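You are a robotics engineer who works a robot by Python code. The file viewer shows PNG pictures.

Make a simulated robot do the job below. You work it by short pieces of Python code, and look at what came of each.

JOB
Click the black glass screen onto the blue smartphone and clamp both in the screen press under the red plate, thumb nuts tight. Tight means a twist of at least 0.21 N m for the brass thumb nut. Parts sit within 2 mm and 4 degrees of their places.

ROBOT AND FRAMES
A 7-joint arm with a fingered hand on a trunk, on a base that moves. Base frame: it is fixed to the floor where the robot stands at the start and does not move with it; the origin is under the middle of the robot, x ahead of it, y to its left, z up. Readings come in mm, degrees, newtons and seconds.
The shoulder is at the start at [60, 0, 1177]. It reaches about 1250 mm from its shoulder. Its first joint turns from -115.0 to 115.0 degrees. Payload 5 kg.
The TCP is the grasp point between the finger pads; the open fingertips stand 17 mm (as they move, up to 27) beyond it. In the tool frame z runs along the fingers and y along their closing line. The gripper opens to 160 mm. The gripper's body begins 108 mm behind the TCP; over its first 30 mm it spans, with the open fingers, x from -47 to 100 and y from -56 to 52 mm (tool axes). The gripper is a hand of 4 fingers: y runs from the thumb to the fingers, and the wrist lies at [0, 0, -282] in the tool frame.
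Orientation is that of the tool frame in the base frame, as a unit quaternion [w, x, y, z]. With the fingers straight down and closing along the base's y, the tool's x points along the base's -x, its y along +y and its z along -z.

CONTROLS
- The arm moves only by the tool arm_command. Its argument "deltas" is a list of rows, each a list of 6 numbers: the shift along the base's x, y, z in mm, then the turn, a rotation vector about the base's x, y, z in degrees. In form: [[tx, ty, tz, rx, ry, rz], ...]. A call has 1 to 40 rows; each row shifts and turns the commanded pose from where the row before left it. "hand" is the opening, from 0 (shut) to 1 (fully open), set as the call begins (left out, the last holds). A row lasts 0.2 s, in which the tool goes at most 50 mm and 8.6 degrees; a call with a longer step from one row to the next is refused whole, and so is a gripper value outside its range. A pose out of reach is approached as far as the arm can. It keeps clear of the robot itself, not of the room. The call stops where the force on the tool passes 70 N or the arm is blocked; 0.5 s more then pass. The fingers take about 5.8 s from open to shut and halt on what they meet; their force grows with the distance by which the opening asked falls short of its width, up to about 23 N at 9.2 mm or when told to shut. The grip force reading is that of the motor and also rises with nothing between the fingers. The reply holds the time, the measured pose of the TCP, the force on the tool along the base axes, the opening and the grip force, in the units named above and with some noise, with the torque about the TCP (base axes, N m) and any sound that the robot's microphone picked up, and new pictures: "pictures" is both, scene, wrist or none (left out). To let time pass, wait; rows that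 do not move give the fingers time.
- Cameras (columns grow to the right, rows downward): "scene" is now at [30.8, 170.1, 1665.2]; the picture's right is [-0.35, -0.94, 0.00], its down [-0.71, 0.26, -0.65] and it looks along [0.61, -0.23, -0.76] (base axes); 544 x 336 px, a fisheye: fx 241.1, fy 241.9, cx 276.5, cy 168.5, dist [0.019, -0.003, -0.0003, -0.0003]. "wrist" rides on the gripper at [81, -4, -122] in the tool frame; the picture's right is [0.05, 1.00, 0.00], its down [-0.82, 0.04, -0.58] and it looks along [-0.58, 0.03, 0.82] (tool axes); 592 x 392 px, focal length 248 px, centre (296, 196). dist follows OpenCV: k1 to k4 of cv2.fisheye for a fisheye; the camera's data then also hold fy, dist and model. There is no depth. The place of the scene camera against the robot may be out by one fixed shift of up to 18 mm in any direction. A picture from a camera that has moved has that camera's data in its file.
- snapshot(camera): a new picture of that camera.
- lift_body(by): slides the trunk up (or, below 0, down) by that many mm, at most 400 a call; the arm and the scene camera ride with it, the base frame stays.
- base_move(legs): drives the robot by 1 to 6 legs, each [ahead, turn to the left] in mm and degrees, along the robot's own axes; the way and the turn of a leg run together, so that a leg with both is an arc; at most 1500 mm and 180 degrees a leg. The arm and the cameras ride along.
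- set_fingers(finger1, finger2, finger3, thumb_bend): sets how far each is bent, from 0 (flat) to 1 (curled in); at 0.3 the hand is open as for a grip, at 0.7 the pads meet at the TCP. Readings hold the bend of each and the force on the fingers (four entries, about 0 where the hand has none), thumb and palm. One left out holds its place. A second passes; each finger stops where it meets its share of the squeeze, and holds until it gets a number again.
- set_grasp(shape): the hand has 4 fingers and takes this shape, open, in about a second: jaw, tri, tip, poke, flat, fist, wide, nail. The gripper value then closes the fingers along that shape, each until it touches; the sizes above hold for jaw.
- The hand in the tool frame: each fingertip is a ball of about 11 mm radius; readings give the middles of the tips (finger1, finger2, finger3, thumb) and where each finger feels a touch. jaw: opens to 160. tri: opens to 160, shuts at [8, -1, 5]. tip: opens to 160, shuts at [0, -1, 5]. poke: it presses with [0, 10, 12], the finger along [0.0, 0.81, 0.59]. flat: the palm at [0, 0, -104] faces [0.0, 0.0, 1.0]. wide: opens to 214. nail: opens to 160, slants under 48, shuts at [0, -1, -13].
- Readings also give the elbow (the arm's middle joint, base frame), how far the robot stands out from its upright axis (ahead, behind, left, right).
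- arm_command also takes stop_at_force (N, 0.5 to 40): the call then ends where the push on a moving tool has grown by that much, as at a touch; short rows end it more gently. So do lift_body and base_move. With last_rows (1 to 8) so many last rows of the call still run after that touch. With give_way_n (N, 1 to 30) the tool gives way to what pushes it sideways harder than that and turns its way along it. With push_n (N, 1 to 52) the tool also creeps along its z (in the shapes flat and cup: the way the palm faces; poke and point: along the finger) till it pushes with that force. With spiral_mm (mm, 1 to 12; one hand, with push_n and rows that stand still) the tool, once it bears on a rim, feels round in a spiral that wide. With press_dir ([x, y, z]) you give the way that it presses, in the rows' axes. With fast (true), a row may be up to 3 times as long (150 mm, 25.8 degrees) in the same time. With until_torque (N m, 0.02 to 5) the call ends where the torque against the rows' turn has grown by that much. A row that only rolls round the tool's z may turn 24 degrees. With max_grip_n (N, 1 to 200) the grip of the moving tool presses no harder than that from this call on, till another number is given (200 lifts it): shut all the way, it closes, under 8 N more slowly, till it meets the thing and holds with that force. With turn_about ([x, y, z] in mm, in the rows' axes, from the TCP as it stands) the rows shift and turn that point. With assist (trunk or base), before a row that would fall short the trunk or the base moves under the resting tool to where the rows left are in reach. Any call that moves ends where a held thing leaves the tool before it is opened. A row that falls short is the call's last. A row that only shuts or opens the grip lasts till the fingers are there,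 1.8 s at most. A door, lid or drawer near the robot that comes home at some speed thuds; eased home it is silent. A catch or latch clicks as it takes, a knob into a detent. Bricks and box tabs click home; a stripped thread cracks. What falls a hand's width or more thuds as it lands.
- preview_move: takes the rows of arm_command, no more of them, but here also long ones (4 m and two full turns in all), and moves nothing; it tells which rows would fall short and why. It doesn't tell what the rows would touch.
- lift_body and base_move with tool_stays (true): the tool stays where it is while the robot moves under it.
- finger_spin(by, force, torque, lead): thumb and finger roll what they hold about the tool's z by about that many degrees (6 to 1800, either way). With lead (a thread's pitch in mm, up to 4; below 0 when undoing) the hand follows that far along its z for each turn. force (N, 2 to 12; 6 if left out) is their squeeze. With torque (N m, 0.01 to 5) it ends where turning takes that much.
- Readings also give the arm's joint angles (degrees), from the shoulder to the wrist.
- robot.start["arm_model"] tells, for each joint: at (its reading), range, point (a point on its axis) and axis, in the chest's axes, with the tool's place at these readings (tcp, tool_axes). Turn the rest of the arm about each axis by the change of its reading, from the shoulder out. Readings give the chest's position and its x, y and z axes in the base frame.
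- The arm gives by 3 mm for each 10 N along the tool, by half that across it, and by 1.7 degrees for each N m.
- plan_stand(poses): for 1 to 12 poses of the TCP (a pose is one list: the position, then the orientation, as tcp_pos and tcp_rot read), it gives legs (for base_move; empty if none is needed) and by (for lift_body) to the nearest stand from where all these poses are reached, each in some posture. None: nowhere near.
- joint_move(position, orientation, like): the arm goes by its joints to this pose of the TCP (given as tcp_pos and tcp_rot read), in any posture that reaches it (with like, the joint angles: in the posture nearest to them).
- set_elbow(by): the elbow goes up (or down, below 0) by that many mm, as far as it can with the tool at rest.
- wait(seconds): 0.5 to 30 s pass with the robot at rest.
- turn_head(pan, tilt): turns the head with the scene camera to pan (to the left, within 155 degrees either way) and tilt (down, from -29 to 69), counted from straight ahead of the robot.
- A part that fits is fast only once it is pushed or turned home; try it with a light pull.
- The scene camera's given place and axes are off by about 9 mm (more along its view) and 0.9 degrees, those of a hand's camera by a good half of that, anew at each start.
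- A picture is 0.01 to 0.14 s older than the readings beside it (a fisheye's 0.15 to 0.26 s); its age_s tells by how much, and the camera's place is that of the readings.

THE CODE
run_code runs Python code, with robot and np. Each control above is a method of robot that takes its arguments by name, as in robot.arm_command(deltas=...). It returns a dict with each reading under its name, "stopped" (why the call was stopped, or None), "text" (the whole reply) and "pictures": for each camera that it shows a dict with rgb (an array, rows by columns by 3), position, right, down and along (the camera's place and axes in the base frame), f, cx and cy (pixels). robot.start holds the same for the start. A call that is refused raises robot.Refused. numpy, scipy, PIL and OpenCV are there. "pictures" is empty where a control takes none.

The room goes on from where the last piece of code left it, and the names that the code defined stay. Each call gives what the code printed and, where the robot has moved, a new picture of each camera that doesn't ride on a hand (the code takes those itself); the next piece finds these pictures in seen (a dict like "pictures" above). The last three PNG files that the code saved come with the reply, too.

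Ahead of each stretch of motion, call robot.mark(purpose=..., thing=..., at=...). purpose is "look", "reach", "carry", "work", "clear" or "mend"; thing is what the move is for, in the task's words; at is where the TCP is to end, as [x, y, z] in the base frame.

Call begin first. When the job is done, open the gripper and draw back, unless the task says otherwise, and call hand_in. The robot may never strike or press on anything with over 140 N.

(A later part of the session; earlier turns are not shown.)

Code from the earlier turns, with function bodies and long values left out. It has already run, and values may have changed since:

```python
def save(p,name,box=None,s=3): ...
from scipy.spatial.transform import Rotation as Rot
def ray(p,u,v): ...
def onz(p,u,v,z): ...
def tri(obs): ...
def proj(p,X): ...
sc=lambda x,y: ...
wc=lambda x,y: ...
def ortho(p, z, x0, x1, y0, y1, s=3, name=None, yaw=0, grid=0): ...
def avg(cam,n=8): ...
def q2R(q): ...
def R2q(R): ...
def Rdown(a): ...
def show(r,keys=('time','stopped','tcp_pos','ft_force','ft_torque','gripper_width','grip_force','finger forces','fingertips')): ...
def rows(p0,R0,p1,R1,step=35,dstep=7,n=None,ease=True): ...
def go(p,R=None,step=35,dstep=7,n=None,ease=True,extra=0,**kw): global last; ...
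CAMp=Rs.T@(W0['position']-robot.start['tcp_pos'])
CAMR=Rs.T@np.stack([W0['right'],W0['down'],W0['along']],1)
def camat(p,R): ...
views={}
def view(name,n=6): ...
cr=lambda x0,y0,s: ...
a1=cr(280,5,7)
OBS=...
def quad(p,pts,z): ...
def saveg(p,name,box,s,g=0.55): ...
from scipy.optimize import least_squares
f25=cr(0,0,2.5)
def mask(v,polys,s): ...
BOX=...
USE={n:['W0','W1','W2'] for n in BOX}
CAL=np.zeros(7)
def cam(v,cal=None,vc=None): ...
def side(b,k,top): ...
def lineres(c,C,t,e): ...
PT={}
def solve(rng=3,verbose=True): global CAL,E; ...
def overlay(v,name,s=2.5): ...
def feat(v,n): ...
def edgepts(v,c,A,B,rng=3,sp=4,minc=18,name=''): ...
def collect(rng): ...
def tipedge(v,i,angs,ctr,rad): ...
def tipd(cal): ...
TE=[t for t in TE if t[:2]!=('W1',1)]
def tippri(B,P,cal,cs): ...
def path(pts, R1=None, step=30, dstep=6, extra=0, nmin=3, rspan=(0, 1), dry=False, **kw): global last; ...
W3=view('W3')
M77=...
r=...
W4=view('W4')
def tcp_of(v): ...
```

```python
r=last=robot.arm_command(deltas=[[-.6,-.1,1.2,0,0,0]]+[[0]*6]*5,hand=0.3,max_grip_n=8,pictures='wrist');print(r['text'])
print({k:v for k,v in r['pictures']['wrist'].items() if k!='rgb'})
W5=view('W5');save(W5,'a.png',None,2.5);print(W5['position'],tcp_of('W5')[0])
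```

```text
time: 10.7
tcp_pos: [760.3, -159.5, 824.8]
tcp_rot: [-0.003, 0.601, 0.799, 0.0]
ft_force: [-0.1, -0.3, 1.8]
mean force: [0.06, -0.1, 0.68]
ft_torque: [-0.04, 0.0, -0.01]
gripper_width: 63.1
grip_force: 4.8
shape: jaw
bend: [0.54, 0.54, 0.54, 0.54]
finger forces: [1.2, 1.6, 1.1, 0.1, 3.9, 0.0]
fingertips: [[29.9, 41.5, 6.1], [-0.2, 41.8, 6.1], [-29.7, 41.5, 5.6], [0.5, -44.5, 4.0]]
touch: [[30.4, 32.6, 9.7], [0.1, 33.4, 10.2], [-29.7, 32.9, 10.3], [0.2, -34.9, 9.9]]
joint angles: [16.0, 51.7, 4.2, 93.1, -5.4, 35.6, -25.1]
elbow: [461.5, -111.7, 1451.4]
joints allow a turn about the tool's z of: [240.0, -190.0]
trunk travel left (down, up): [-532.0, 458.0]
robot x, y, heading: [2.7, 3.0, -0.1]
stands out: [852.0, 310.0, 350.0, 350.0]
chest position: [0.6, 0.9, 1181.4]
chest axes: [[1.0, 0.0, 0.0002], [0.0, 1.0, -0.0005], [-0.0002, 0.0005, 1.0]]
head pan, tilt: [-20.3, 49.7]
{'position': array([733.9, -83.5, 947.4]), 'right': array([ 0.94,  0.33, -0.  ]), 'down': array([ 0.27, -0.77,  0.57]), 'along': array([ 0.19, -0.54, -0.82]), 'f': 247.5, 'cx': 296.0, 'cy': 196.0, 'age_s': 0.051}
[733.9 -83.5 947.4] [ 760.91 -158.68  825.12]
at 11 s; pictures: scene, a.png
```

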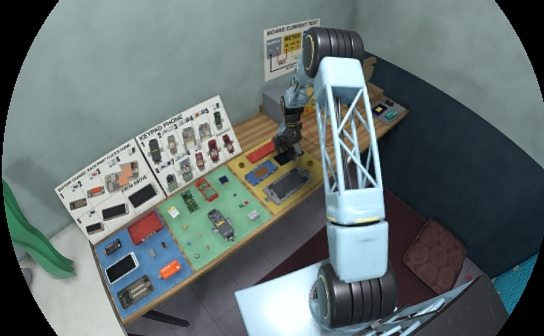

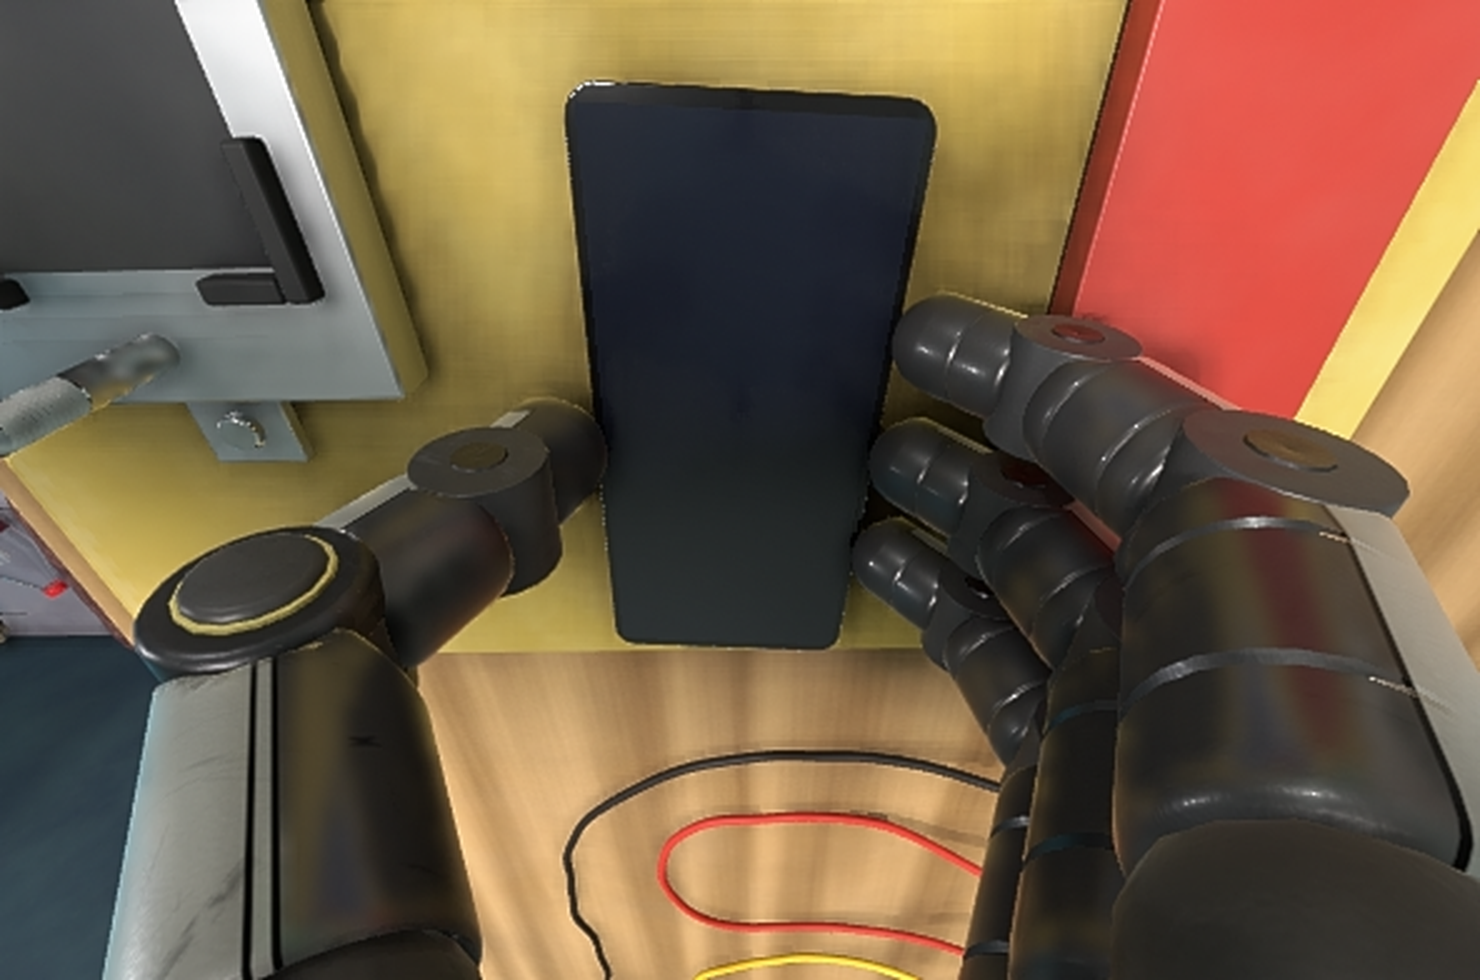

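```python
T5=q2R(r['tcp_rot']).as_matrix();CAMp_new=tcp_of('W5')[1].T@(W5['position']-r['tcp_pos']);print(CAMp_new)
TE=[(v,i,X-tcp_of(v)[1]@(CAMp_new-CAMp),e) for v,i,X,e in TE];CAMp=CAMp_new
robot.mark(purpose='carry',thing='black glass screen',at=[701,1,833])
r=last=robot.arm_command(deltas=[[0,0,z,0,0,0] for z in(1,3,6,8,6)]);print(r['text'])
W6=view('W6');save(W6,'a.png',None,2.5)
```

```text
[  80.92   -3.92 -122.24]
time: 11.9
tcp_pos: [759.6, -161.3, 846.3]
tcp_rot: [-0.003, 0.601, 0.799, 0.001]
ft_force: [-0.1, -0.4, 0.4]
ft_torque: [0.01, 0.0, 0.04]
gripper_width: 51.1
grip_force: 0.0
shape: jaw
bend: [0.57, 0.57, 0.57, 0.57]
finger forces: [0.1, 0.0, 0.0, 0.1, 0.1, 0.1]
fingertips: [[29.1, 36.0, 5.9], [-0.1, 36.1, 4.9], [-29.7, 37.2, 6.1], [0.5, -37.1, 4.5]]
joint angles: [16.1, 49.9, 4.4, 93.5, -5.2, 37.0, -25.2]
elbow: [453.5, -111.0, 1466.5]
joints allow a turn about the tool's z of: [240.0, -190.0]
trunk travel left (down, up): [-532.0, 458.0]
robot x, y, heading: [2.7, 3.0, -0.1]
stands out: [849.0, 310.0, 350.0, 350.0]
chest position: [0.5, 1.0, 1181.4]
chest axes: [[1.0, 0.0, 0.0003], [0.0, 1.0, -0.0005], [-0.0003, 0.0005, 1.0]]
head pan, tilt: [-20.3, 49.7]
stopped in row 5: the held thing left the tool; the commanded pose is now the measured one
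at 12 s; pictures: scene, a.png
```

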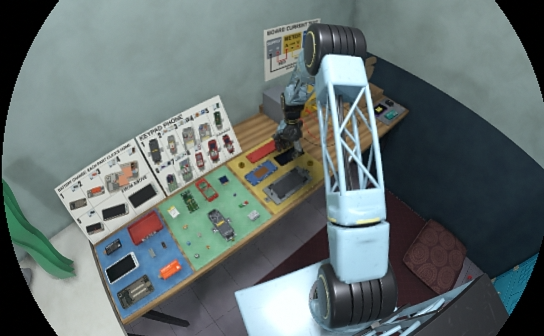

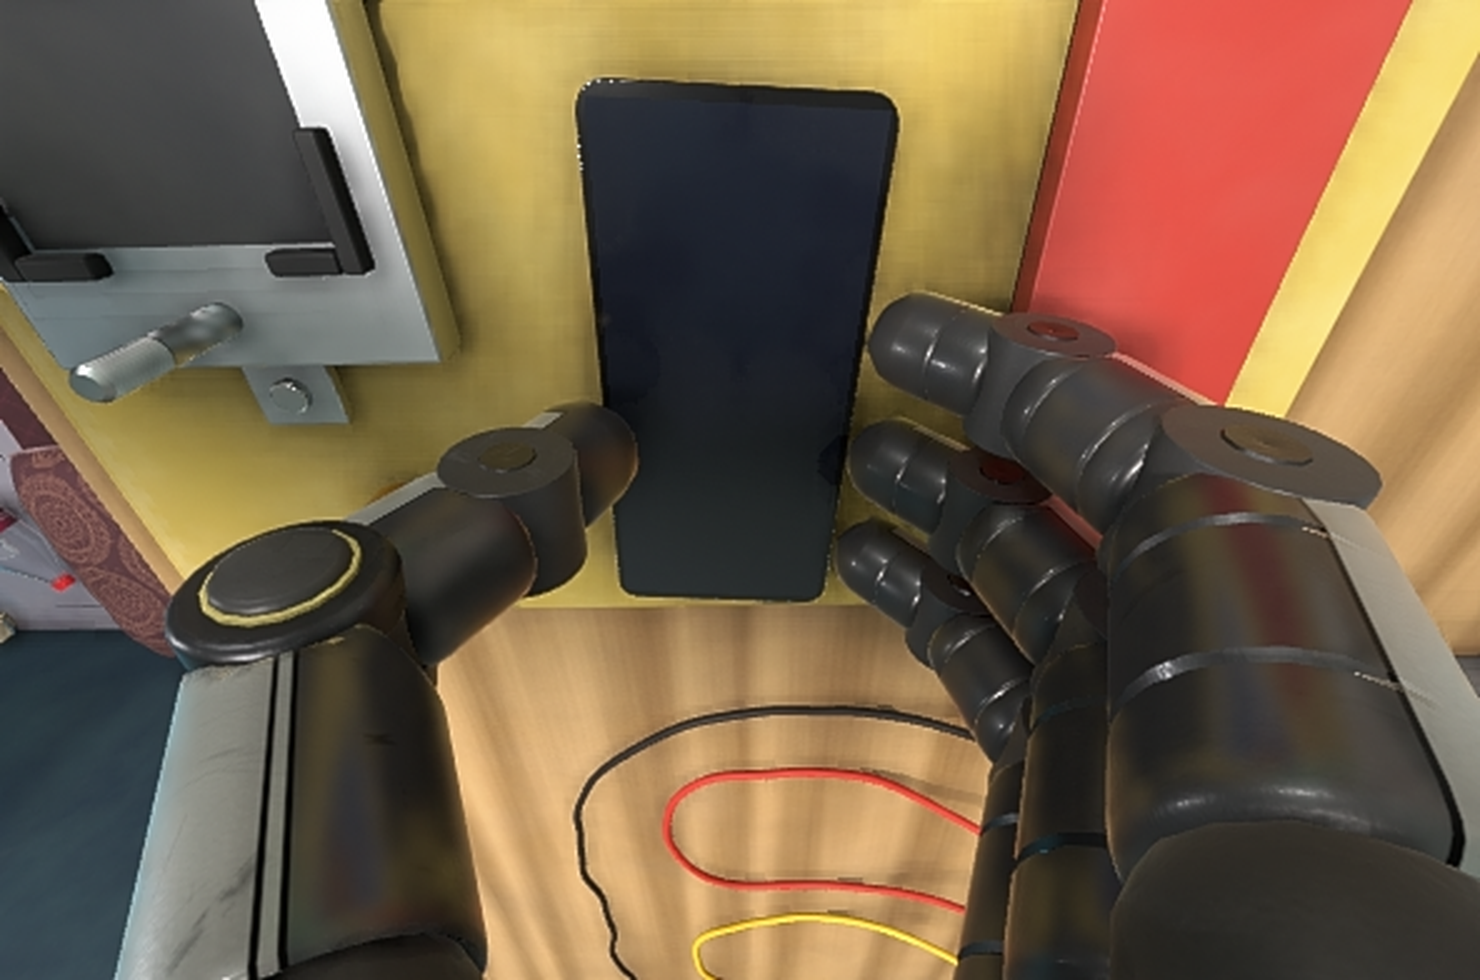

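```python
M63=[[(90,980),(130,640),(405,470),(520,395),(590,400),(612,450),(565,570),(420,680),(480,980)],[(940,980),(955,700),(848,560),(865,460),(888,335),(940,288),(1140,335),(1410,480),(1480,600),(1480,980)]]
M51=[[(90,980),(160,640),(370,490),(550,400),(620,405),(642,450),(590,570),(440,680),(480,980)],[(940,980),(945,700),(830,560),(845,460),(865,335),(915,288),(1115,335),(1385,480),(1480,680),(1480,980)]]
mask('W5',M63+[[(0,400),(150,330),(180,360),(315,400),(315,470),(0,470)]],2.5);mask('W6',M51+[[(60,380),(220,295),(250,320),(350,370),(355,430),(70,430)]],2.5)
for n in('mat','red','press','pad'): USE[n]=USE[n]+['W5','W6']
OBS['pFR']['W5']=f25(405,398);OBS['pFR']['W6']=f25(440,361);OBS['pNR']['W6']=f25(61,369);OBS['studRt']['W6']=f25(87,383)
BOX['screen_5']=BOX['screen'].copy();USE['screen_5']=['W5'];BOX['screen_6']=BOX['screen'].copy();USE['screen_6']=['W6']
same=lambda a,b,idx,sd=.05:(lambda B,P,cal,cs:(B[a][idx]-B[b][idx])/sd)
PRI=[tippri,same('screen_5','screen',[3,4,5,6]),same('screen_6','screen',[3,4,5,6])]
solve(4,False);solve(2.5)
def tcp_vis(v):
    c=cam(v);C=np.stack([c['right'],c['down'],c['along']],1);T=C@Rot.from_rotvec(np.radians(CAL[3:6])).as_matrix().T@CAMR.T
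    return c['position']-T@(CAMp+CAL[:3]),T
def toolcam():
    C=CAMR@Rot.from_rotvec(np.radians(CAL[3:6])).as_matrix()
    return dict(position=CAMp+CAL[:3],right=C[:,0],down=C[:,1],along=C[:,2],f=247.5*(1+CAL[6]/100),cx=295.5,cy=195.5)
for v in views: print(v,tcp_vis(v)[0],views[v]['r']['tcp_pos'],tcp_vis(v)[1][:,2].round(4).tolist())
tc=toolcam()
def onx(u,v,x):
    o,d=ray(tc,u,v);return o+d*(x-o[0])/d[0]
print('63:',onx(*f25(1075,333),41.5),onx(*f25(1290,449),43),onx(*f25(480,457),13.5))
print('160:',onx(*f25(1248,352),41.5),onx(*f25(1355,465),43),onx(*f25(297,449),13.5))
```

```text
cost 141.45987568599128 CAL [-3.16  1.27  2.46  0.42 -0.36  0.01 -0.24] [0.37 0.43 0.58 0.07 0.07 0.1  0.21]
W0 [ 0.24  0.08  0.04 -0.   -0.06  0.06]
W1 [-0.09  0.32  0.46  0.01 -0.03  0.01]
W2 [-0.07  0.23 -0.49  0.07  0.01 -0.02]
W3 [-0.97  0.02 -0.95 -0.04  0.06 -0.03]
W4 [ 0.1  -0.66  0.91  0.08 -0.02  0.03]
W5 [ 0.14 -0.05  0.    0.01  0.04  0.01]
W6 [ 0.65  0.06  0.02 -0.07 -0.03 -0.07]
mat [711.12 -86.27  20.19 359.4  343.04 803.51 803.51] [0.5  0.35 0.12 0.69 0.56 1.18 0.62]
red [831.4  -67.23  20.34  58.89 208.5  808.1  817.19] [0.57 0.38 0.13 0.56 0.51 1.02 0.72]
screen [ 759.37 -159.37   16.17   68.43  146.64  813.11  813.7 ] [0.39 0.3  0.13 0.2  0.39 0.71 0.66]
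phone [700.07   0.23  23.42  71.06 148.73 815.84 822.73] [0.59 0.41 0.17 0.42 0.49 1.5  1.17]
orange [700.53   0.18  23.23  40.08  67.96 819.22 819.22] [0.58 0.41 0.25 0.18 0.2  1.35 0.9 ]
press [600.69 -89.88  20.33  98.07 208.22 809.   818.04] [ 0.51  0.45  0.14  0.29  0.36 30.    0.64]
pad [600.51 -89.93  20.26  71.75 149.62 817.95 817.95] [0.5  0.44 0.15 0.16 0.24 1.17 0.61]
screen_5 [ 759.25 -159.48   16.35   68.43  146.64  813.11  813.71] [0.39 0.33 0.15 0.2  0.39 0.71 0.66]
screen_6 [ 756.57 -160.38   16.42   68.43  146.64  813.11  813.71] [0.39 0.33 0.16 0.2  0.39 0.71 0.66]
nutA [ 676.25 -234.7   818.24] [0.55 0.61 0.89]
holeR [ 862.83 -153.5   817.55] [1.08 0.66 1.17]
pNR [ 589.6  -204.79  817.33] [0.58 0.52 0.7 ]
pFR [ 682.61 -170.8   817.31] [0.45 0.44 0.77]
pFL [610.47  24.75 819.07] [0.7  0.62 1.07]
matFR [ 937.96 -184.96  804.55] [1.4  0.78 1.32]
studRt [ 631.25 -176.09  855.6 ] [0.52 0.48 0.67]
studRb [ 632.09 -176.3   817.92] [0.52 0.53 0.84]
redFR [ 894.29 -154.96  817.06] [1.2  0.69 1.21]
s1 [700.98 -66.78 819.35] [0.59 0.57 2.05]
s2 [749.14 -46.48 817.94] [1.   0.49 2.6 ]
s3 [684.53 -28.32 819.19] [0.57 0.44 1.65]
s4 [732.28  -7.8  819.16] [0.76 0.45 1.97]
o1 [695.54 -38.98 818.89] [0.58 0.44 1.82]
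o2 [732.11 -23.2  821.28] [0.77 0.42 2.1 ]
holeL [798.47  19.28 819.16] [1.39 0.63 2.35]
W0 [ 564.77 -379.58 1063.4 ] [563.8, -378.9, 1063.6] [0.0009, 0.0019, -0.9999]
W1 [661.8  -45.92 983.93] [661.1, -46.9, 983.7] [-0.0005, -0.0004, -1.0]
W2 [727.84 -99.3  912.88] [727.0, -100.2, 912.6] [0.0032, 0.0002, -0.9999]
W3 [ 760.62 -157.67  837.35] [760.1, -157.3, 836.7] [0.0081, 0.0036, -1.0]
W4 [ 760.92 -159.31  823.18] [760.3, -160.4, 823.1] [0.0029, 0.0051, -0.9999]
W5 [ 760.35 -159.53  824.76] [760.3, -159.5, 824.8] [-0.0008, 0.0049, -1.0]
W6 [ 760.01 -159.84  845.49] [759.6, -161.3, 846.3] [0.0015, 0.0057, -1.0]
63: [ 41.5   56.53 -15.48] [ 43.    63.64 -56.46] [ 13.5  -50.11 -20.09]
160: [ 41.5   83.61 -20.74] [ 43.    68.94 -59.56] [ 13.5  -84.55 -20.06]
at 12 s; pictures: none, as the robot has not moved
```

```python
def Rt(a,t=0,t2=0): return Rdown(a)*Rot.from_euler('xy',[-t,t2],degrees=True)
def usevis(v):
    global last
    p,T=tcp_vis(v);last=dict(last);last['tcp_pos']=p.tolist();last['tcp_rot']=R2q(Rot.from_matrix(T))
def show(r,keys=('time','stopped','tcp_pos','ft_force','mean force','ft_torque','gripper_width','grip_force','finger forces','fingertips','touch')):
    M=q2R(r['tcp_rot']).as_matrix()
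    print({k:r.get(k) for k in keys if r.get(k) is not None},'head',round(np.degrees(np.arctan2(M[1,1],M[0,1])),2),'tilt y,x',np.degrees([M[2,1],M[2,0]]))
    known=set(keys)|set(robot.start)|{'joints allow a turn about the tool\'s z of'}
    ex=[l for l in r['text'].split('\n') if l.split(':')[0] not in known and not l.startswith('stopped')]
    if ex: print('   >>',ex)
usevis('W6')
robot.mark(purpose='mend',thing='black glass screen',at=[756.9,-160.3,822])
r=go((756.9,-160.3,838),Rt(16.4,1.2),n=3,hand=75/160,extra=1);show(r)
r=last=robot.arm_command(deltas=[[0,0,z,0,0,0] for z in(-4,-4,-3.5,-2)],stop_at_force=3);show(r)
r=last=robot.arm_command(deltas=[[0]*6]*4,push_n=4);show(r)
W7=view('W7');save(W7,'a.png',None,2.5)
```

```text
{'time': 13.1, 'tcp_pos': [756.8, -161.2, 837.0], 'ft_force': [-0.3, -0.3, 0.7], 'ft_torque': [0.04, -0.02, -0.04], 'gripper_width': 74.1, 'grip_force': 0.2, 'finger forces': [0.0, 0.1, 0.1, 0.0, 0.0, 0.0], 'fingertips': [[29.4, 48.4, 6.3], [-0.2, 47.1, 5.4], [-30.1, 47.8, 6.1], [-0.1, -50.7, 3.3]]} head 16.1 tilt y,x [1.15 0.  ]
{'time': 14.4, 'tcp_pos': [756.5, -161.9, 824.6], 'ft_force': [0.1, 0.2, -1.3], 'ft_torque': [-0.02, 0.0, 0.02], 'gripper_width': 74.1, 'grip_force': 0.2, 'finger forces': [0.0, 0.1, 0.1, 0.0, 0.0, 0.0], 'fingertips': [[29.4, 48.4, 6.3], [-0.2, 47.1, 5.4], [-30.1, 47.8, 6.1], [-0.1, -50.7, 3.3]]} head 16.1 tilt y,x [1.15 0.  ]
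{'time': 15.5, 'tcp_pos': [756.6, -162.0, 821.9], 'ft_force': [-0.7, 1.4, 4.3], 'mean force': [-0.07, 0.63, 2.5], 'ft_torque': [-0.05, 0.26, -0.06], 'gripper_width': 74.5, 'grip_force': 0.0, 'finger forces': [0.0, 0.0, 0.1, 0.1, 4.9, 0.0], 'fingertips': [[29.4, 48.4, 6.3], [0.2, 48.4, 5.2], [-30.1, 47.8, 6.1], [-0.1, -50.7, 3.3]], 'touch': [None, None, None, [-0.3, -55.4, 18.0]]} head 15.94 tilt y,x [ 0.73 -0.02]
at 16 s; pictures: scene, a.png
```

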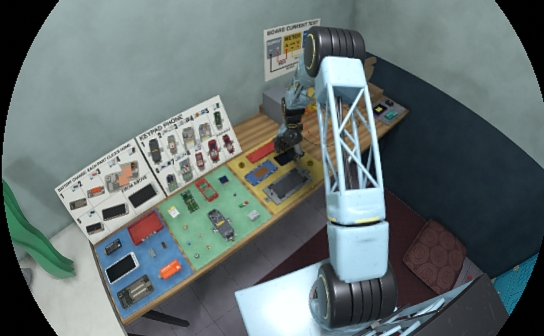

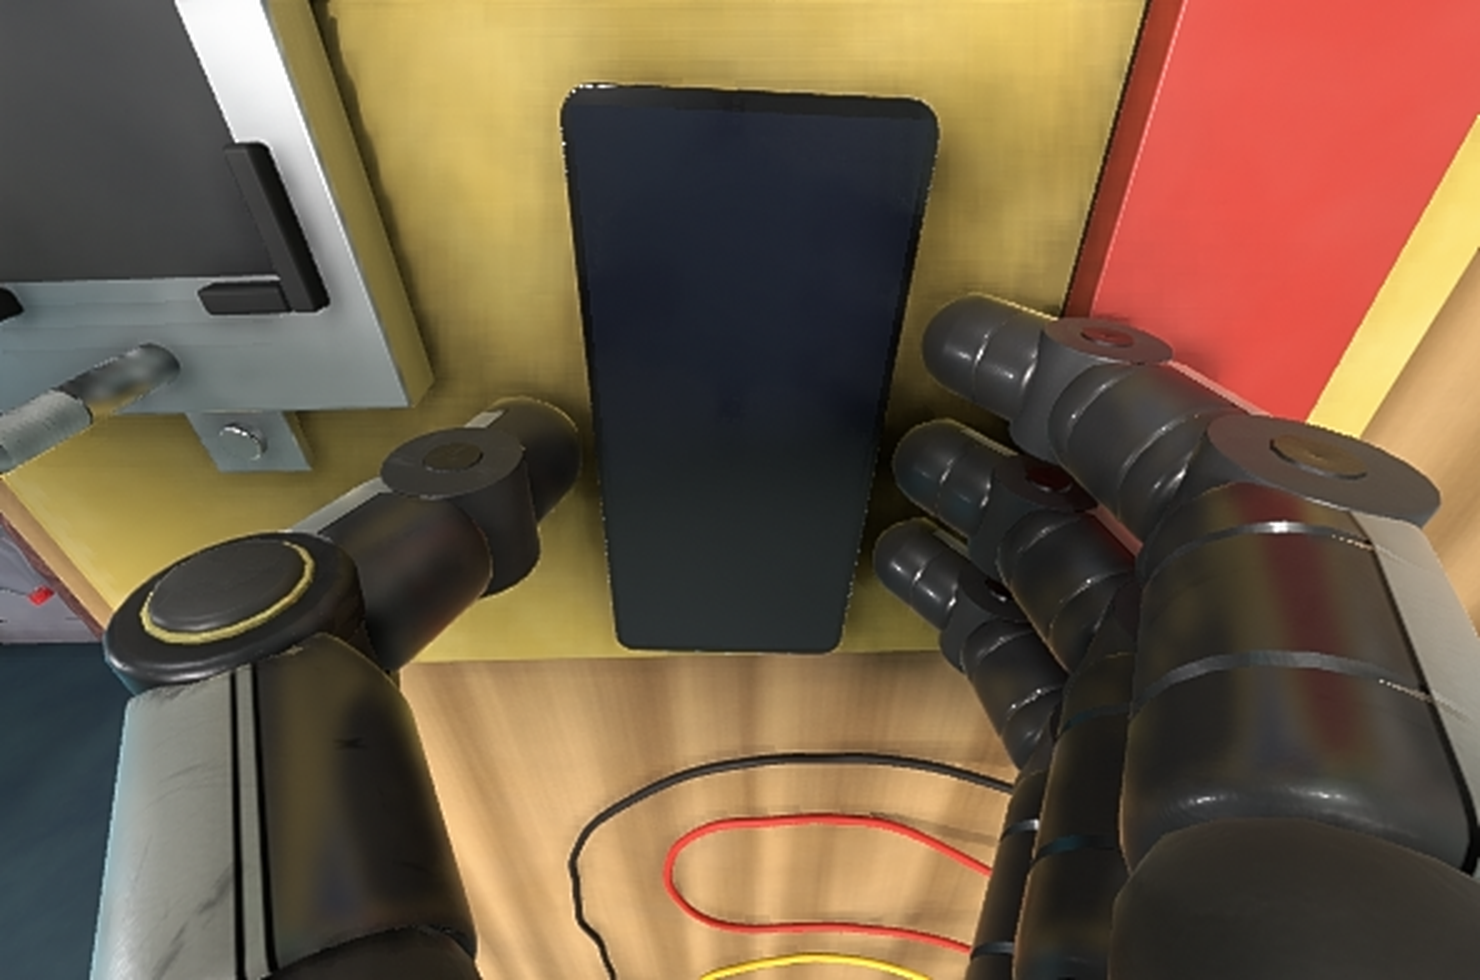

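```python
r=last=robot.arm_command(deltas=[[0]*6]*6,push_n=4,hand=0.33,max_grip_n=6);show(r)
W8=view('W8');save(W8,'a.png',None,2.5)
```

```text
{'time': 17.3, 'tcp_pos': [755.9, -162.7, 822.2], 'ft_force': [-1.4, 0.6, 4.4], 'mean force': [-1.73, -0.05, 3.93], 'ft_torque': [-0.03, 0.22, -0.02], 'gripper_width': 64.1, 'grip_force': 6.4, 'finger forces': [1.5, 1.7, 1.4, 0.0, 8.0, 0.0], 'fingertips': [[29.8, 41.4, 6.5], [0.2, 42.4, 5.5], [-30.1, 42.4, 6.1], [-0.6, -45.7, 3.9]], 'touch': [[30.0, 33.4, 7.7], [-0.2, 33.1, 8.7], [-29.9, 32.7, 8.2], [-0.4, -42.9, 11.4]]} head 16.01 tilt y,x [ 0.64 -0.09]
at 17 s; pictures: scene, a.png
```

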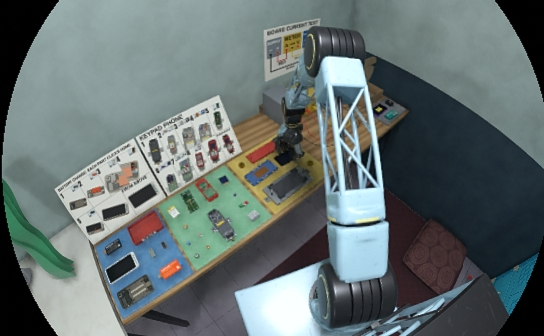

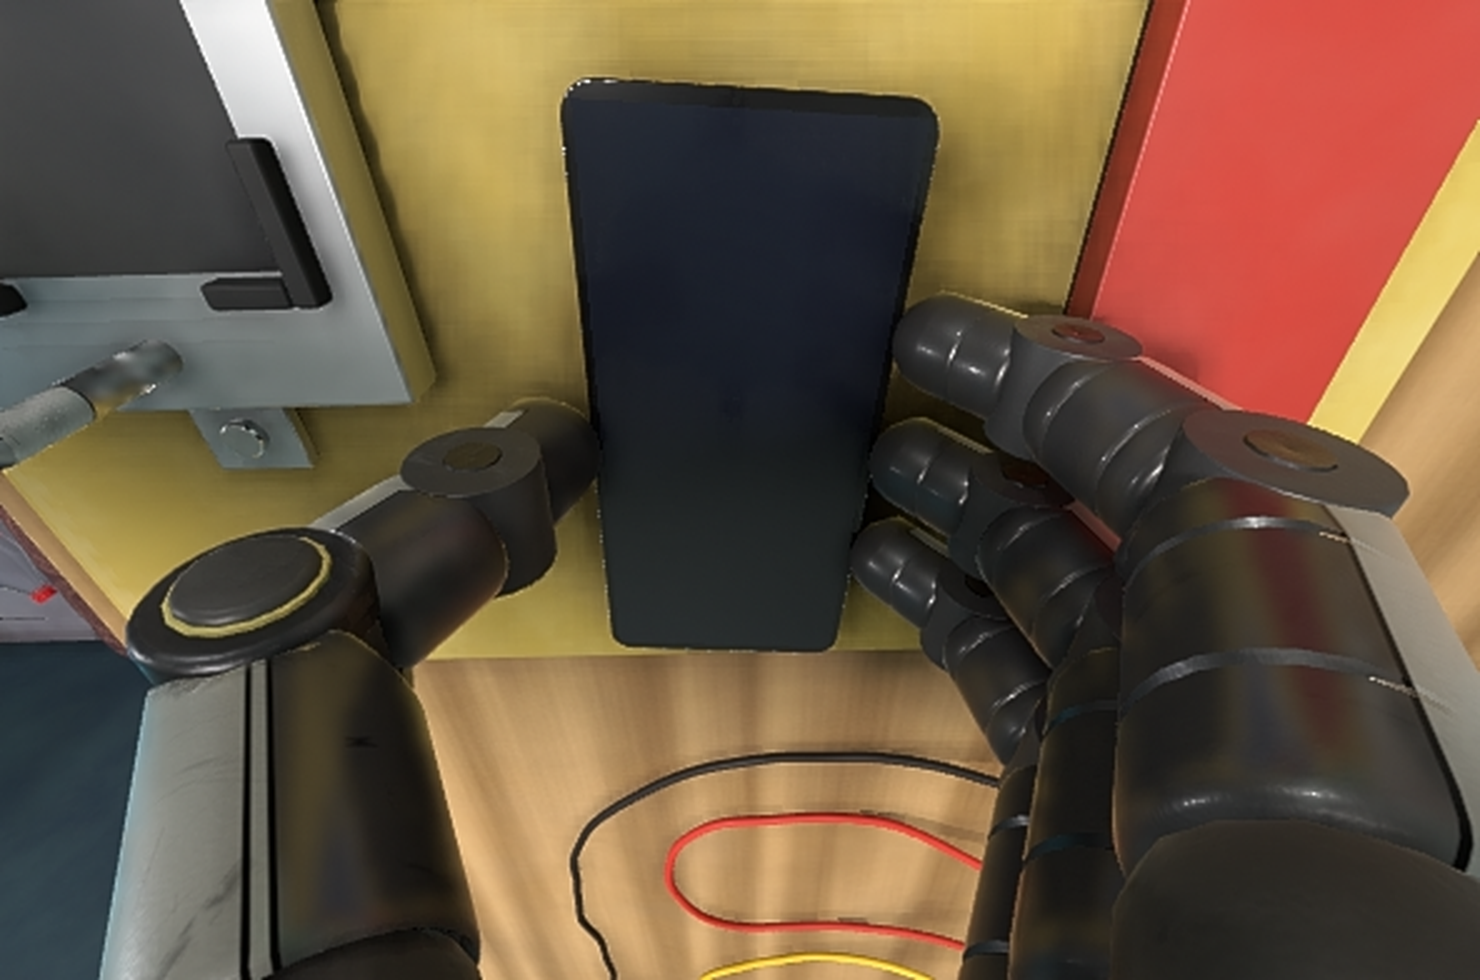

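```python
robot.mark(purpose='carry',thing='black glass screen',at=[701,1,831])
r=last=robot.arm_command(deltas=[[0,0,z,0,0,0] for z in(2,4,4)]+[[0]*6]*2);show(r)
W9=view('W9');save(W9,'a.png',None,2.5)
```

```text
{'time': 18.6, 'tcp_pos': [756.8, -161.7, 830.6], 'ft_force': [0.7, -0.5, -0.4], 'mean force': [-0.34, 0.11, -0.19], 'ft_torque': [-0.02, 0.01, 0.01], 'gripper_width': 63.9, 'grip_force': 5.6, 'finger forces': [1.4, 1.5, 1.5, 0.0, 4.4, 0.1], 'fingertips': [[29.8, 41.4, 6.5], [0.2, 42.4, 5.5], [-30.1, 42.4, 6.1], [0.2, -44.5, 2.9]], 'touch': [[30.1, 32.7, 8.6], [0.1, 33.9, 8.4], [-29.1, 33.0, 9.0], [-0.2, -36.2, 8.2]]} head 16.1 tilt y,x [ 1.05 -0.07]
at 19 s; pictures: scene, a.png
```

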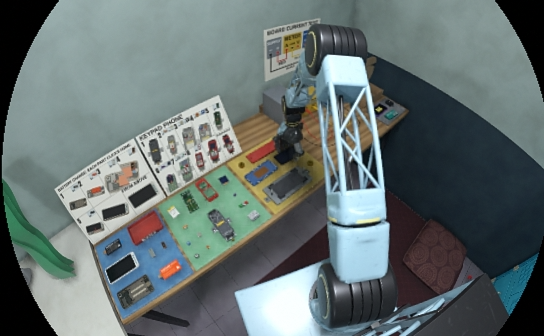

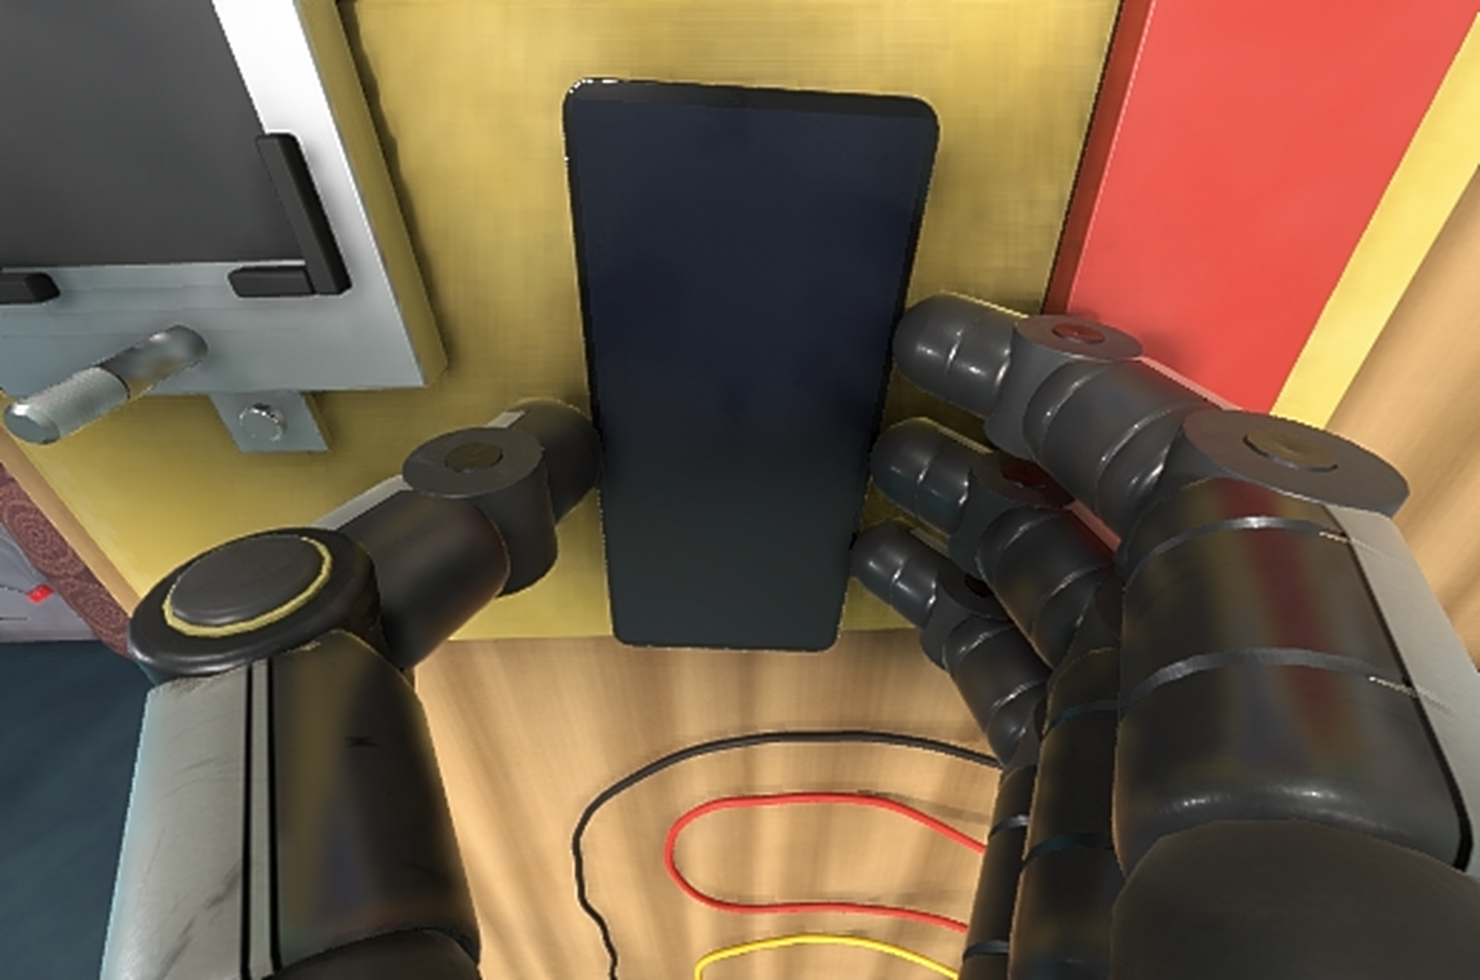

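```python
r=path([(755,-152,844),(740,-95,849),(710.8,-20.5,842)],Rt(23.1,0.75),step=32,extra=1);show(r)
W10=view('W10');save(W10,'a.png',None,2.5)
```

```text
{'time': 20.7, 'tcp_pos': [710.8, -19.6, 845.6], 'ft_force': [0.8, 0.1, -0.3], 'ft_torque': [-0.03, -0.01, -0.02], 'gripper_width': 63.9, 'grip_force': 5.7, 'finger forces': [1.5, 1.6, 1.6, 0.1, 4.3, 0.1], 'fingertips': [[29.8, 41.4, 6.5], [0.2, 42.4, 5.5], [-30.1, 42.4, 6.1], [0.2, -44.5, 2.9]], 'touch': [[30.1, 33.2, 9.2], [-0.3, 33.0, 8.2], [-29.9, 32.9, 9.0], [0.0, -36.2, 7.3]]} head 23.16 tilt y,x [0.54 0.22]
at 21 s; pictures: scene, a.png
```

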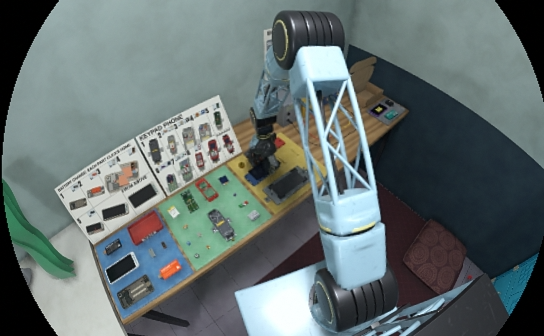

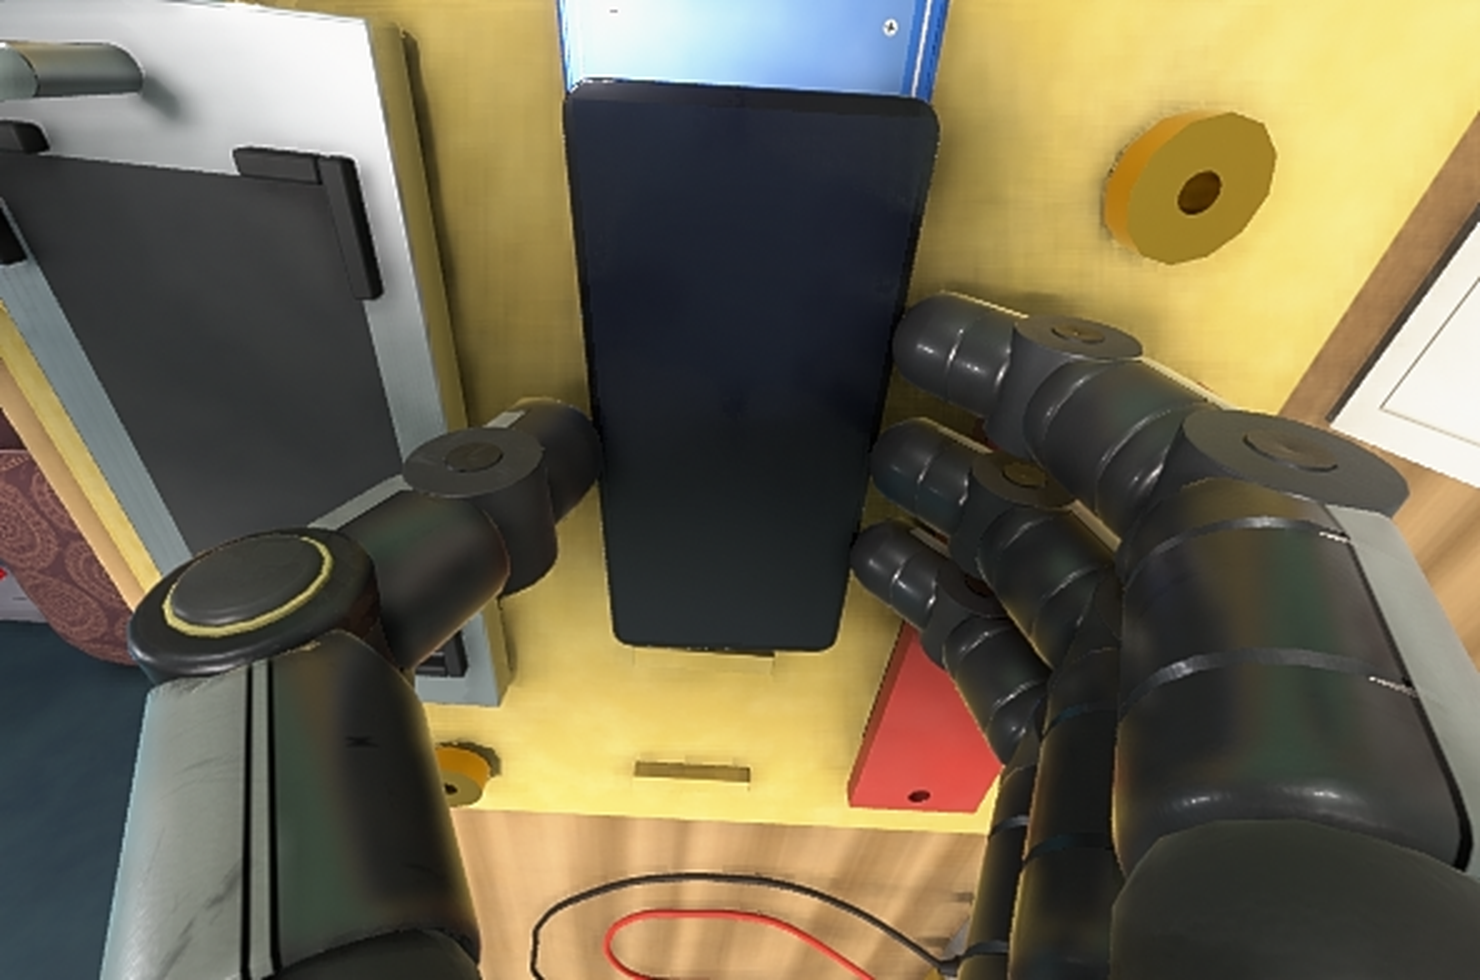

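```python
SCRM=[(560,72),(945,92),(842,656),(610,650)]
mask('W10',M63+[SCRM,[(0,35),(150,40),(150,100),(0,105)],[(420,730),(500,740),(490,810),(420,810)]],2.5)
for n in('mat','red','press','pad','phone'): USE[n]=USE[n]+['W10']
OBS['pFR']['W10']=f25(499,707);OBS['pFL']['W10']=f25(366,18);OBS['holeR']['W10']=f25(919,796);OBS['nutA']['W10']=f25(449,790)
OBS['nutB']={'W1':f25(1106,280),'W10':f25(1200,193)};OBS['s5']={'W1':a1(880,382),'W10':f25(891,27)}
OBS.pop('o2');PT.pop('o2')
solve(4,False);solve(2.5);overlay('W10','c.png')
save(W10,'a.png',(210,0,390,70),8)
def fitheld(v,name,dims,mask_polys,x0,sides=range(4),rngs=(6,3,2),tiltsd=1.0,mg=8):
    # pose of a flat held rectangle: x,y,heading,z,tilt about long axis, tilt about short axis
    old=views[v].get('mask');mask(v,mask_polys,2.5);c=cam(v);x=np.array(x0,float)
    def sd(x,k):
        M=(Rot.from_euler('z',x[2],degrees=True)*Rot.from_euler('yx',[-x[4],x[5]],degrees=True)).as_matrix();u,w=M[:,0],M[:,1]
        n,t,h,l=[(u,w,dims[0],dims[1]),(w,u,dims[1],dims[0]),(-u,w,dims[0],dims[1]),(-w,u,dims[1],dims[0])][k]
        return np.array([x[0],x[1],x[3]])+n*h/2,t,l
    for rng in rngs:
        BOX[name+'_tmp']=[x[0],x[1]];EE=[]
        for k in sides:
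            C,t,l=sd(x,k);e=edgepts(v,c,C-t*(l/2-mg),C+t*(l/2-mg),rng,name=name+'_tmp')
            if len(e)>1: EE.append((k,e))
        BOX.pop(name+'_tmp')
        s=least_squares(lambda x:np.concatenate([lineres(c,*sd(x,k)[:2],e)/.3*min(1,np.sqrt(8/len(e))) for k,e in EE]+[x[4:]/tiltsd]),x,loss='soft_l1');x=s.x
    views[v]['mask']=old
    print(name,v,'x,y,head,z,tiltu,tiltv',x,'sd',np.sqrt(np.diag(np.linalg.pinv(s.jac.T@s.jac))),'cost',round(s.cost,1),[len(e) for k,e in EE]);return x
h=fitheld('W10','screen',BOX['screen'][3:5],M63,[709,-19,23.3,836,0,0])
p,T=tcp_vis('W10');print(p,T.T@(np.array([h[0],h[1],h[3]])-p))
h9=fitheld('W9','screen',BOX['screen'][3:5],M63,[756,-161,16.3,822,0,0]);p,T=tcp_vis('W9');print(p,T.T@(np.array([h9[0],h9[1],h9[3]])-p),h9[2]-np.degrees(np.arctan2(T[1,1],T[0,1])))
fitheld('W4','screen',BOX['screen'][3:5],M77,[759,-159,16.3,814,0,0]);
```

```text
cost 155.6020864883552 CAL [-3.2   1.19  2.37  0.44 -0.34 -0.04 -0.13] [0.36 0.42 0.58 0.06 0.07 0.09 0.2 ]
W0 [ 0.34  0.14  0.06  0.   -0.08  0.06]
W1 [-0.13  0.21  0.49 -0.01 -0.03  0.01]
W10 [ 0.1   0.41 -0.05  0.11  0.02  0.04]
W2 [-0.03  0.12 -0.52  0.05  0.02 -0.04]
W3 [-1.01 -0.05 -0.94 -0.06  0.06 -0.04]
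W4 [ 0.03 -0.73  0.92  0.06 -0.02  0.02]
W5 [ 0.07 -0.11  0.02 -0.01  0.03  0.  ]
W6 [ 0.62  0.01  0.02 -0.08 -0.03 -0.07]
mat [710.99 -86.5   20.24 358.94 342.67 803.65 803.65] [0.45 0.32 0.11 0.63 0.51 1.17 0.61]
red [831.13 -67.36  20.36  58.39 208.04 807.75 817.54] [0.51 0.35 0.12 0.51 0.46 1.05 0.65]
screen [ 759.27 -159.46   16.22   68.34  146.45  813.37  813.84] [0.37 0.29 0.12 0.19 0.38 0.7  0.65]
phone [700.17  -0.08  23.33  71.18 149.01 815.13 821.92] [0.51 0.36 0.12 0.39 0.39 1.4  0.97]
orange [700.44  -0.15  23.25  40.06  67.95 819.17 819.17] [0.53 0.36 0.25 0.18 0.2  1.34 0.89]
press [600.7  -90.21  20.41  98.08 208.02 809.   818.18] [ 0.48  0.4   0.12  0.27  0.32 30.    0.62]
pad [600.55 -90.24  20.31  71.68 149.45 818.17 818.17] [0.47 0.39 0.12 0.14 0.21 1.16 0.6 ]
screen_5 [ 759.14 -159.56   16.4    68.35  146.45  813.37  813.85] [0.37 0.33 0.14 0.2  0.38 0.7  0.65]
screen_6 [ 756.48 -160.46   16.47   68.34  146.45  813.37  813.84] [0.38 0.33 0.16 0.2  0.38 0.7  0.66]
nutA [ 676.62 -234.71  818.76] [0.49 0.6  0.77]
holeR [ 862.84 -153.47  817.63] [0.77 0.62 0.82]
pNR [ 589.77 -204.98  817.52] [0.56 0.5  0.69]
pFR [ 682.67 -170.89  817.6 ] [0.42 0.4  0.71]
pFL [610.29  24.91 817.45] [0.62 0.47 0.88]
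matFR [ 937.66 -184.9   804.65] [1.39 0.76 1.31]
studRt [ 631.33 -176.28  855.74] [0.51 0.46 0.66]
studRb [ 632.19 -176.5   818.12] [0.5  0.51 0.83]
redFR [ 894.04 -154.97  817.15] [1.18 0.68 1.2 ]
s1 [700.93 -67.08 819.4 ] [0.56 0.55 2.04]
s2 [749.04 -46.77 817.92] [0.97 0.48 2.59]
s3 [684.45 -28.66 819.22] [0.53 0.4  1.64]
s4 [732.18  -8.11 819.13] [0.72 0.42 1.96]
o1 [695.47 -39.3  818.91] [0.54 0.42 1.81]
holeL [798.35  19.01 819.02] [1.36 0.6  2.35]
nutB [772.2   71.42 823.85] [3.15 0.92 4.7 ]
s5 [699.86  67.1  818.74] [0.78 0.56 2.67]
screen W10 x,y,head,z,tiltu,tiltv [709.16 -19.84  23.11 834.88   0.99  -0.23] sd [0.14 0.07 0.07 0.15 0.91 0.16] cost 25.6 [22, 30, 39, 17]
[710.69 -20.   843.92] [ 0.71 -1.45  9.02]
screen W9 x,y,head,z,tiltu,tiltv [ 755.65 -161.84   16.05  822.76    0.54    0.01] sd [0.08 0.05 0.06 0.11 0.41 0.1 ] cost 7.9 [22, 30, 39, 17]
[ 756.92 -162.15  832.29] [ 0.66 -1.33  9.5 ] -0.17921122775016585
screen W4 x,y,head,z,tiltu,tiltv [ 759.29 -159.42   16.25  813.91   -0.05    0.03] sd [0.07 0.05 0.07 0.12 0.38 0.1 ] cost 5.5 [35, 30, 44, 17]
at 21 s; pictures: c.png, a.png
```

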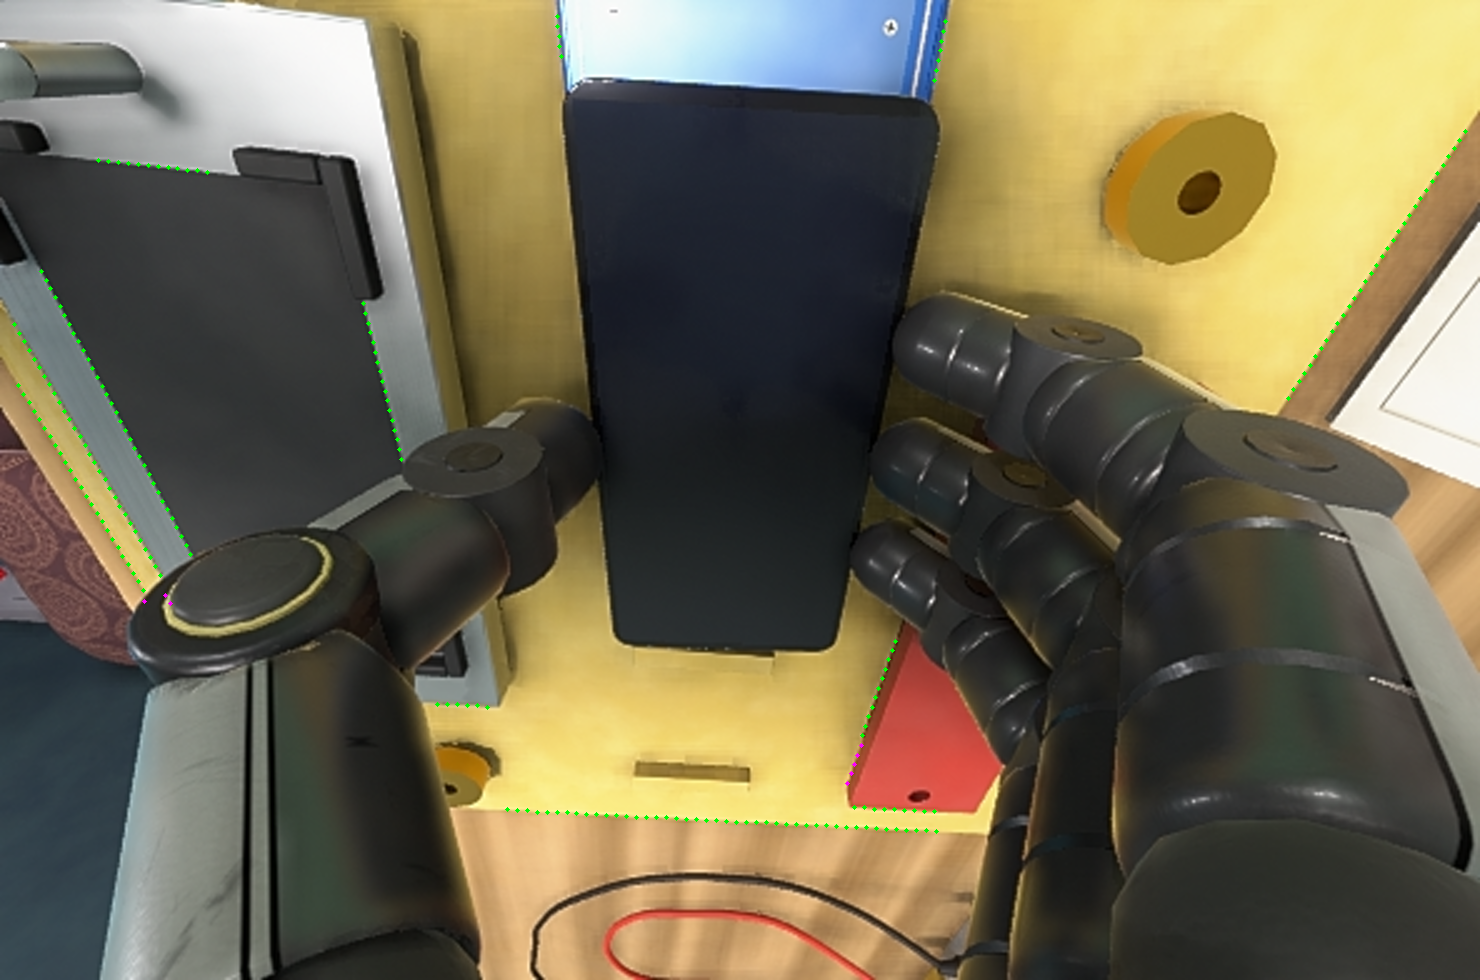

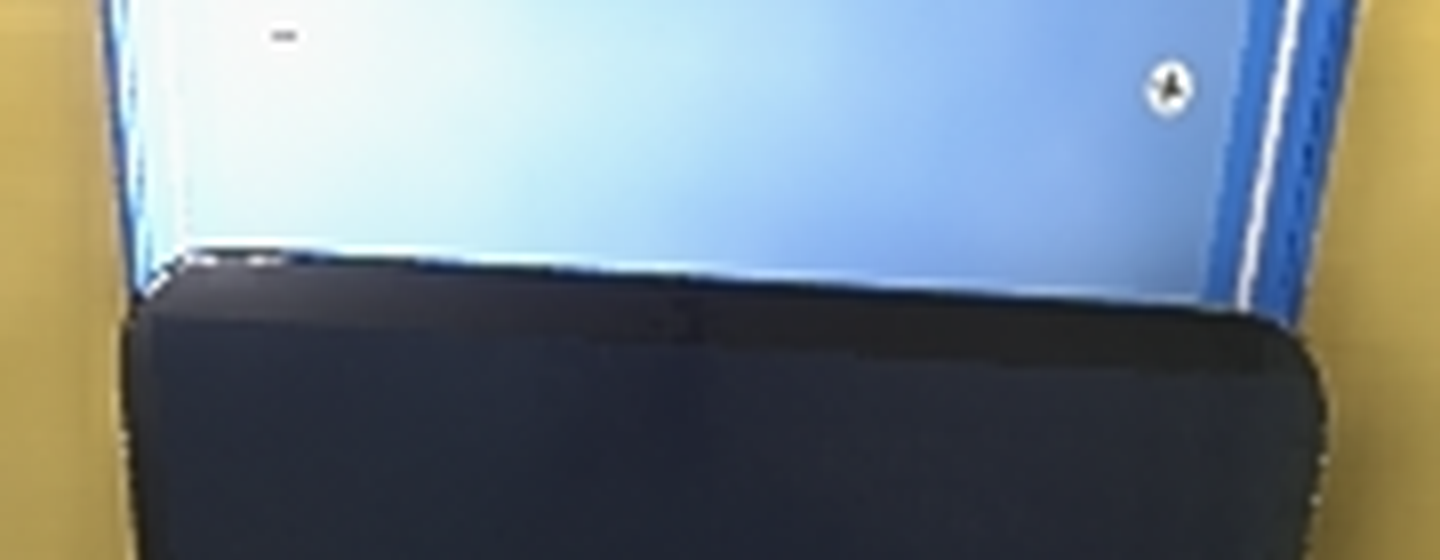

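```python
def rel(d,rv=(0,0,0),n=4,extra=1,**kw):
    global last
    w=np.sin(np.pi*(np.arange(n)+.5)/n);w/=w.sum()
    last=robot.arm_command(deltas=[[float(x) for x in np.r_[np.array(d)*k,np.array(rv)*k]] for k in w]+[[0]*6]*extra,**kw);return last
r=rel((-8.95,19.75,-7.5),(0,0,.22),n=5);show(r)
W11=view('W11');save(W11,'a.png',None,2.5);save(W11,'b.png',(210,10,390,130),8)
```

```text
{'time': 22.0, 'tcp_pos': [702.0, -1.0, 834.4], 'ft_force': [-0.2, 0.0, -0.1], 'ft_torque': [0.01, 0.03, 0.0], 'gripper_width': 63.9, 'grip_force': 6.3, 'finger forces': [1.6, 1.5, 1.5, 0.1, 4.2, 0.1], 'fingertips': [[29.8, 41.4, 6.5], [0.2, 42.4, 5.5], [-30.1, 42.4, 6.1], [0.2, -44.5, 2.9]], 'touch': [[30.0, 33.1, 8.9], [0.2, 33.1, 8.7], [-29.8, 32.3, 8.7], [0.2, -36.2, 7.1]]} head 23.67 tilt y,x [0.51 0.06]
at 22 s; pictures: scene, a.png, b.png
```

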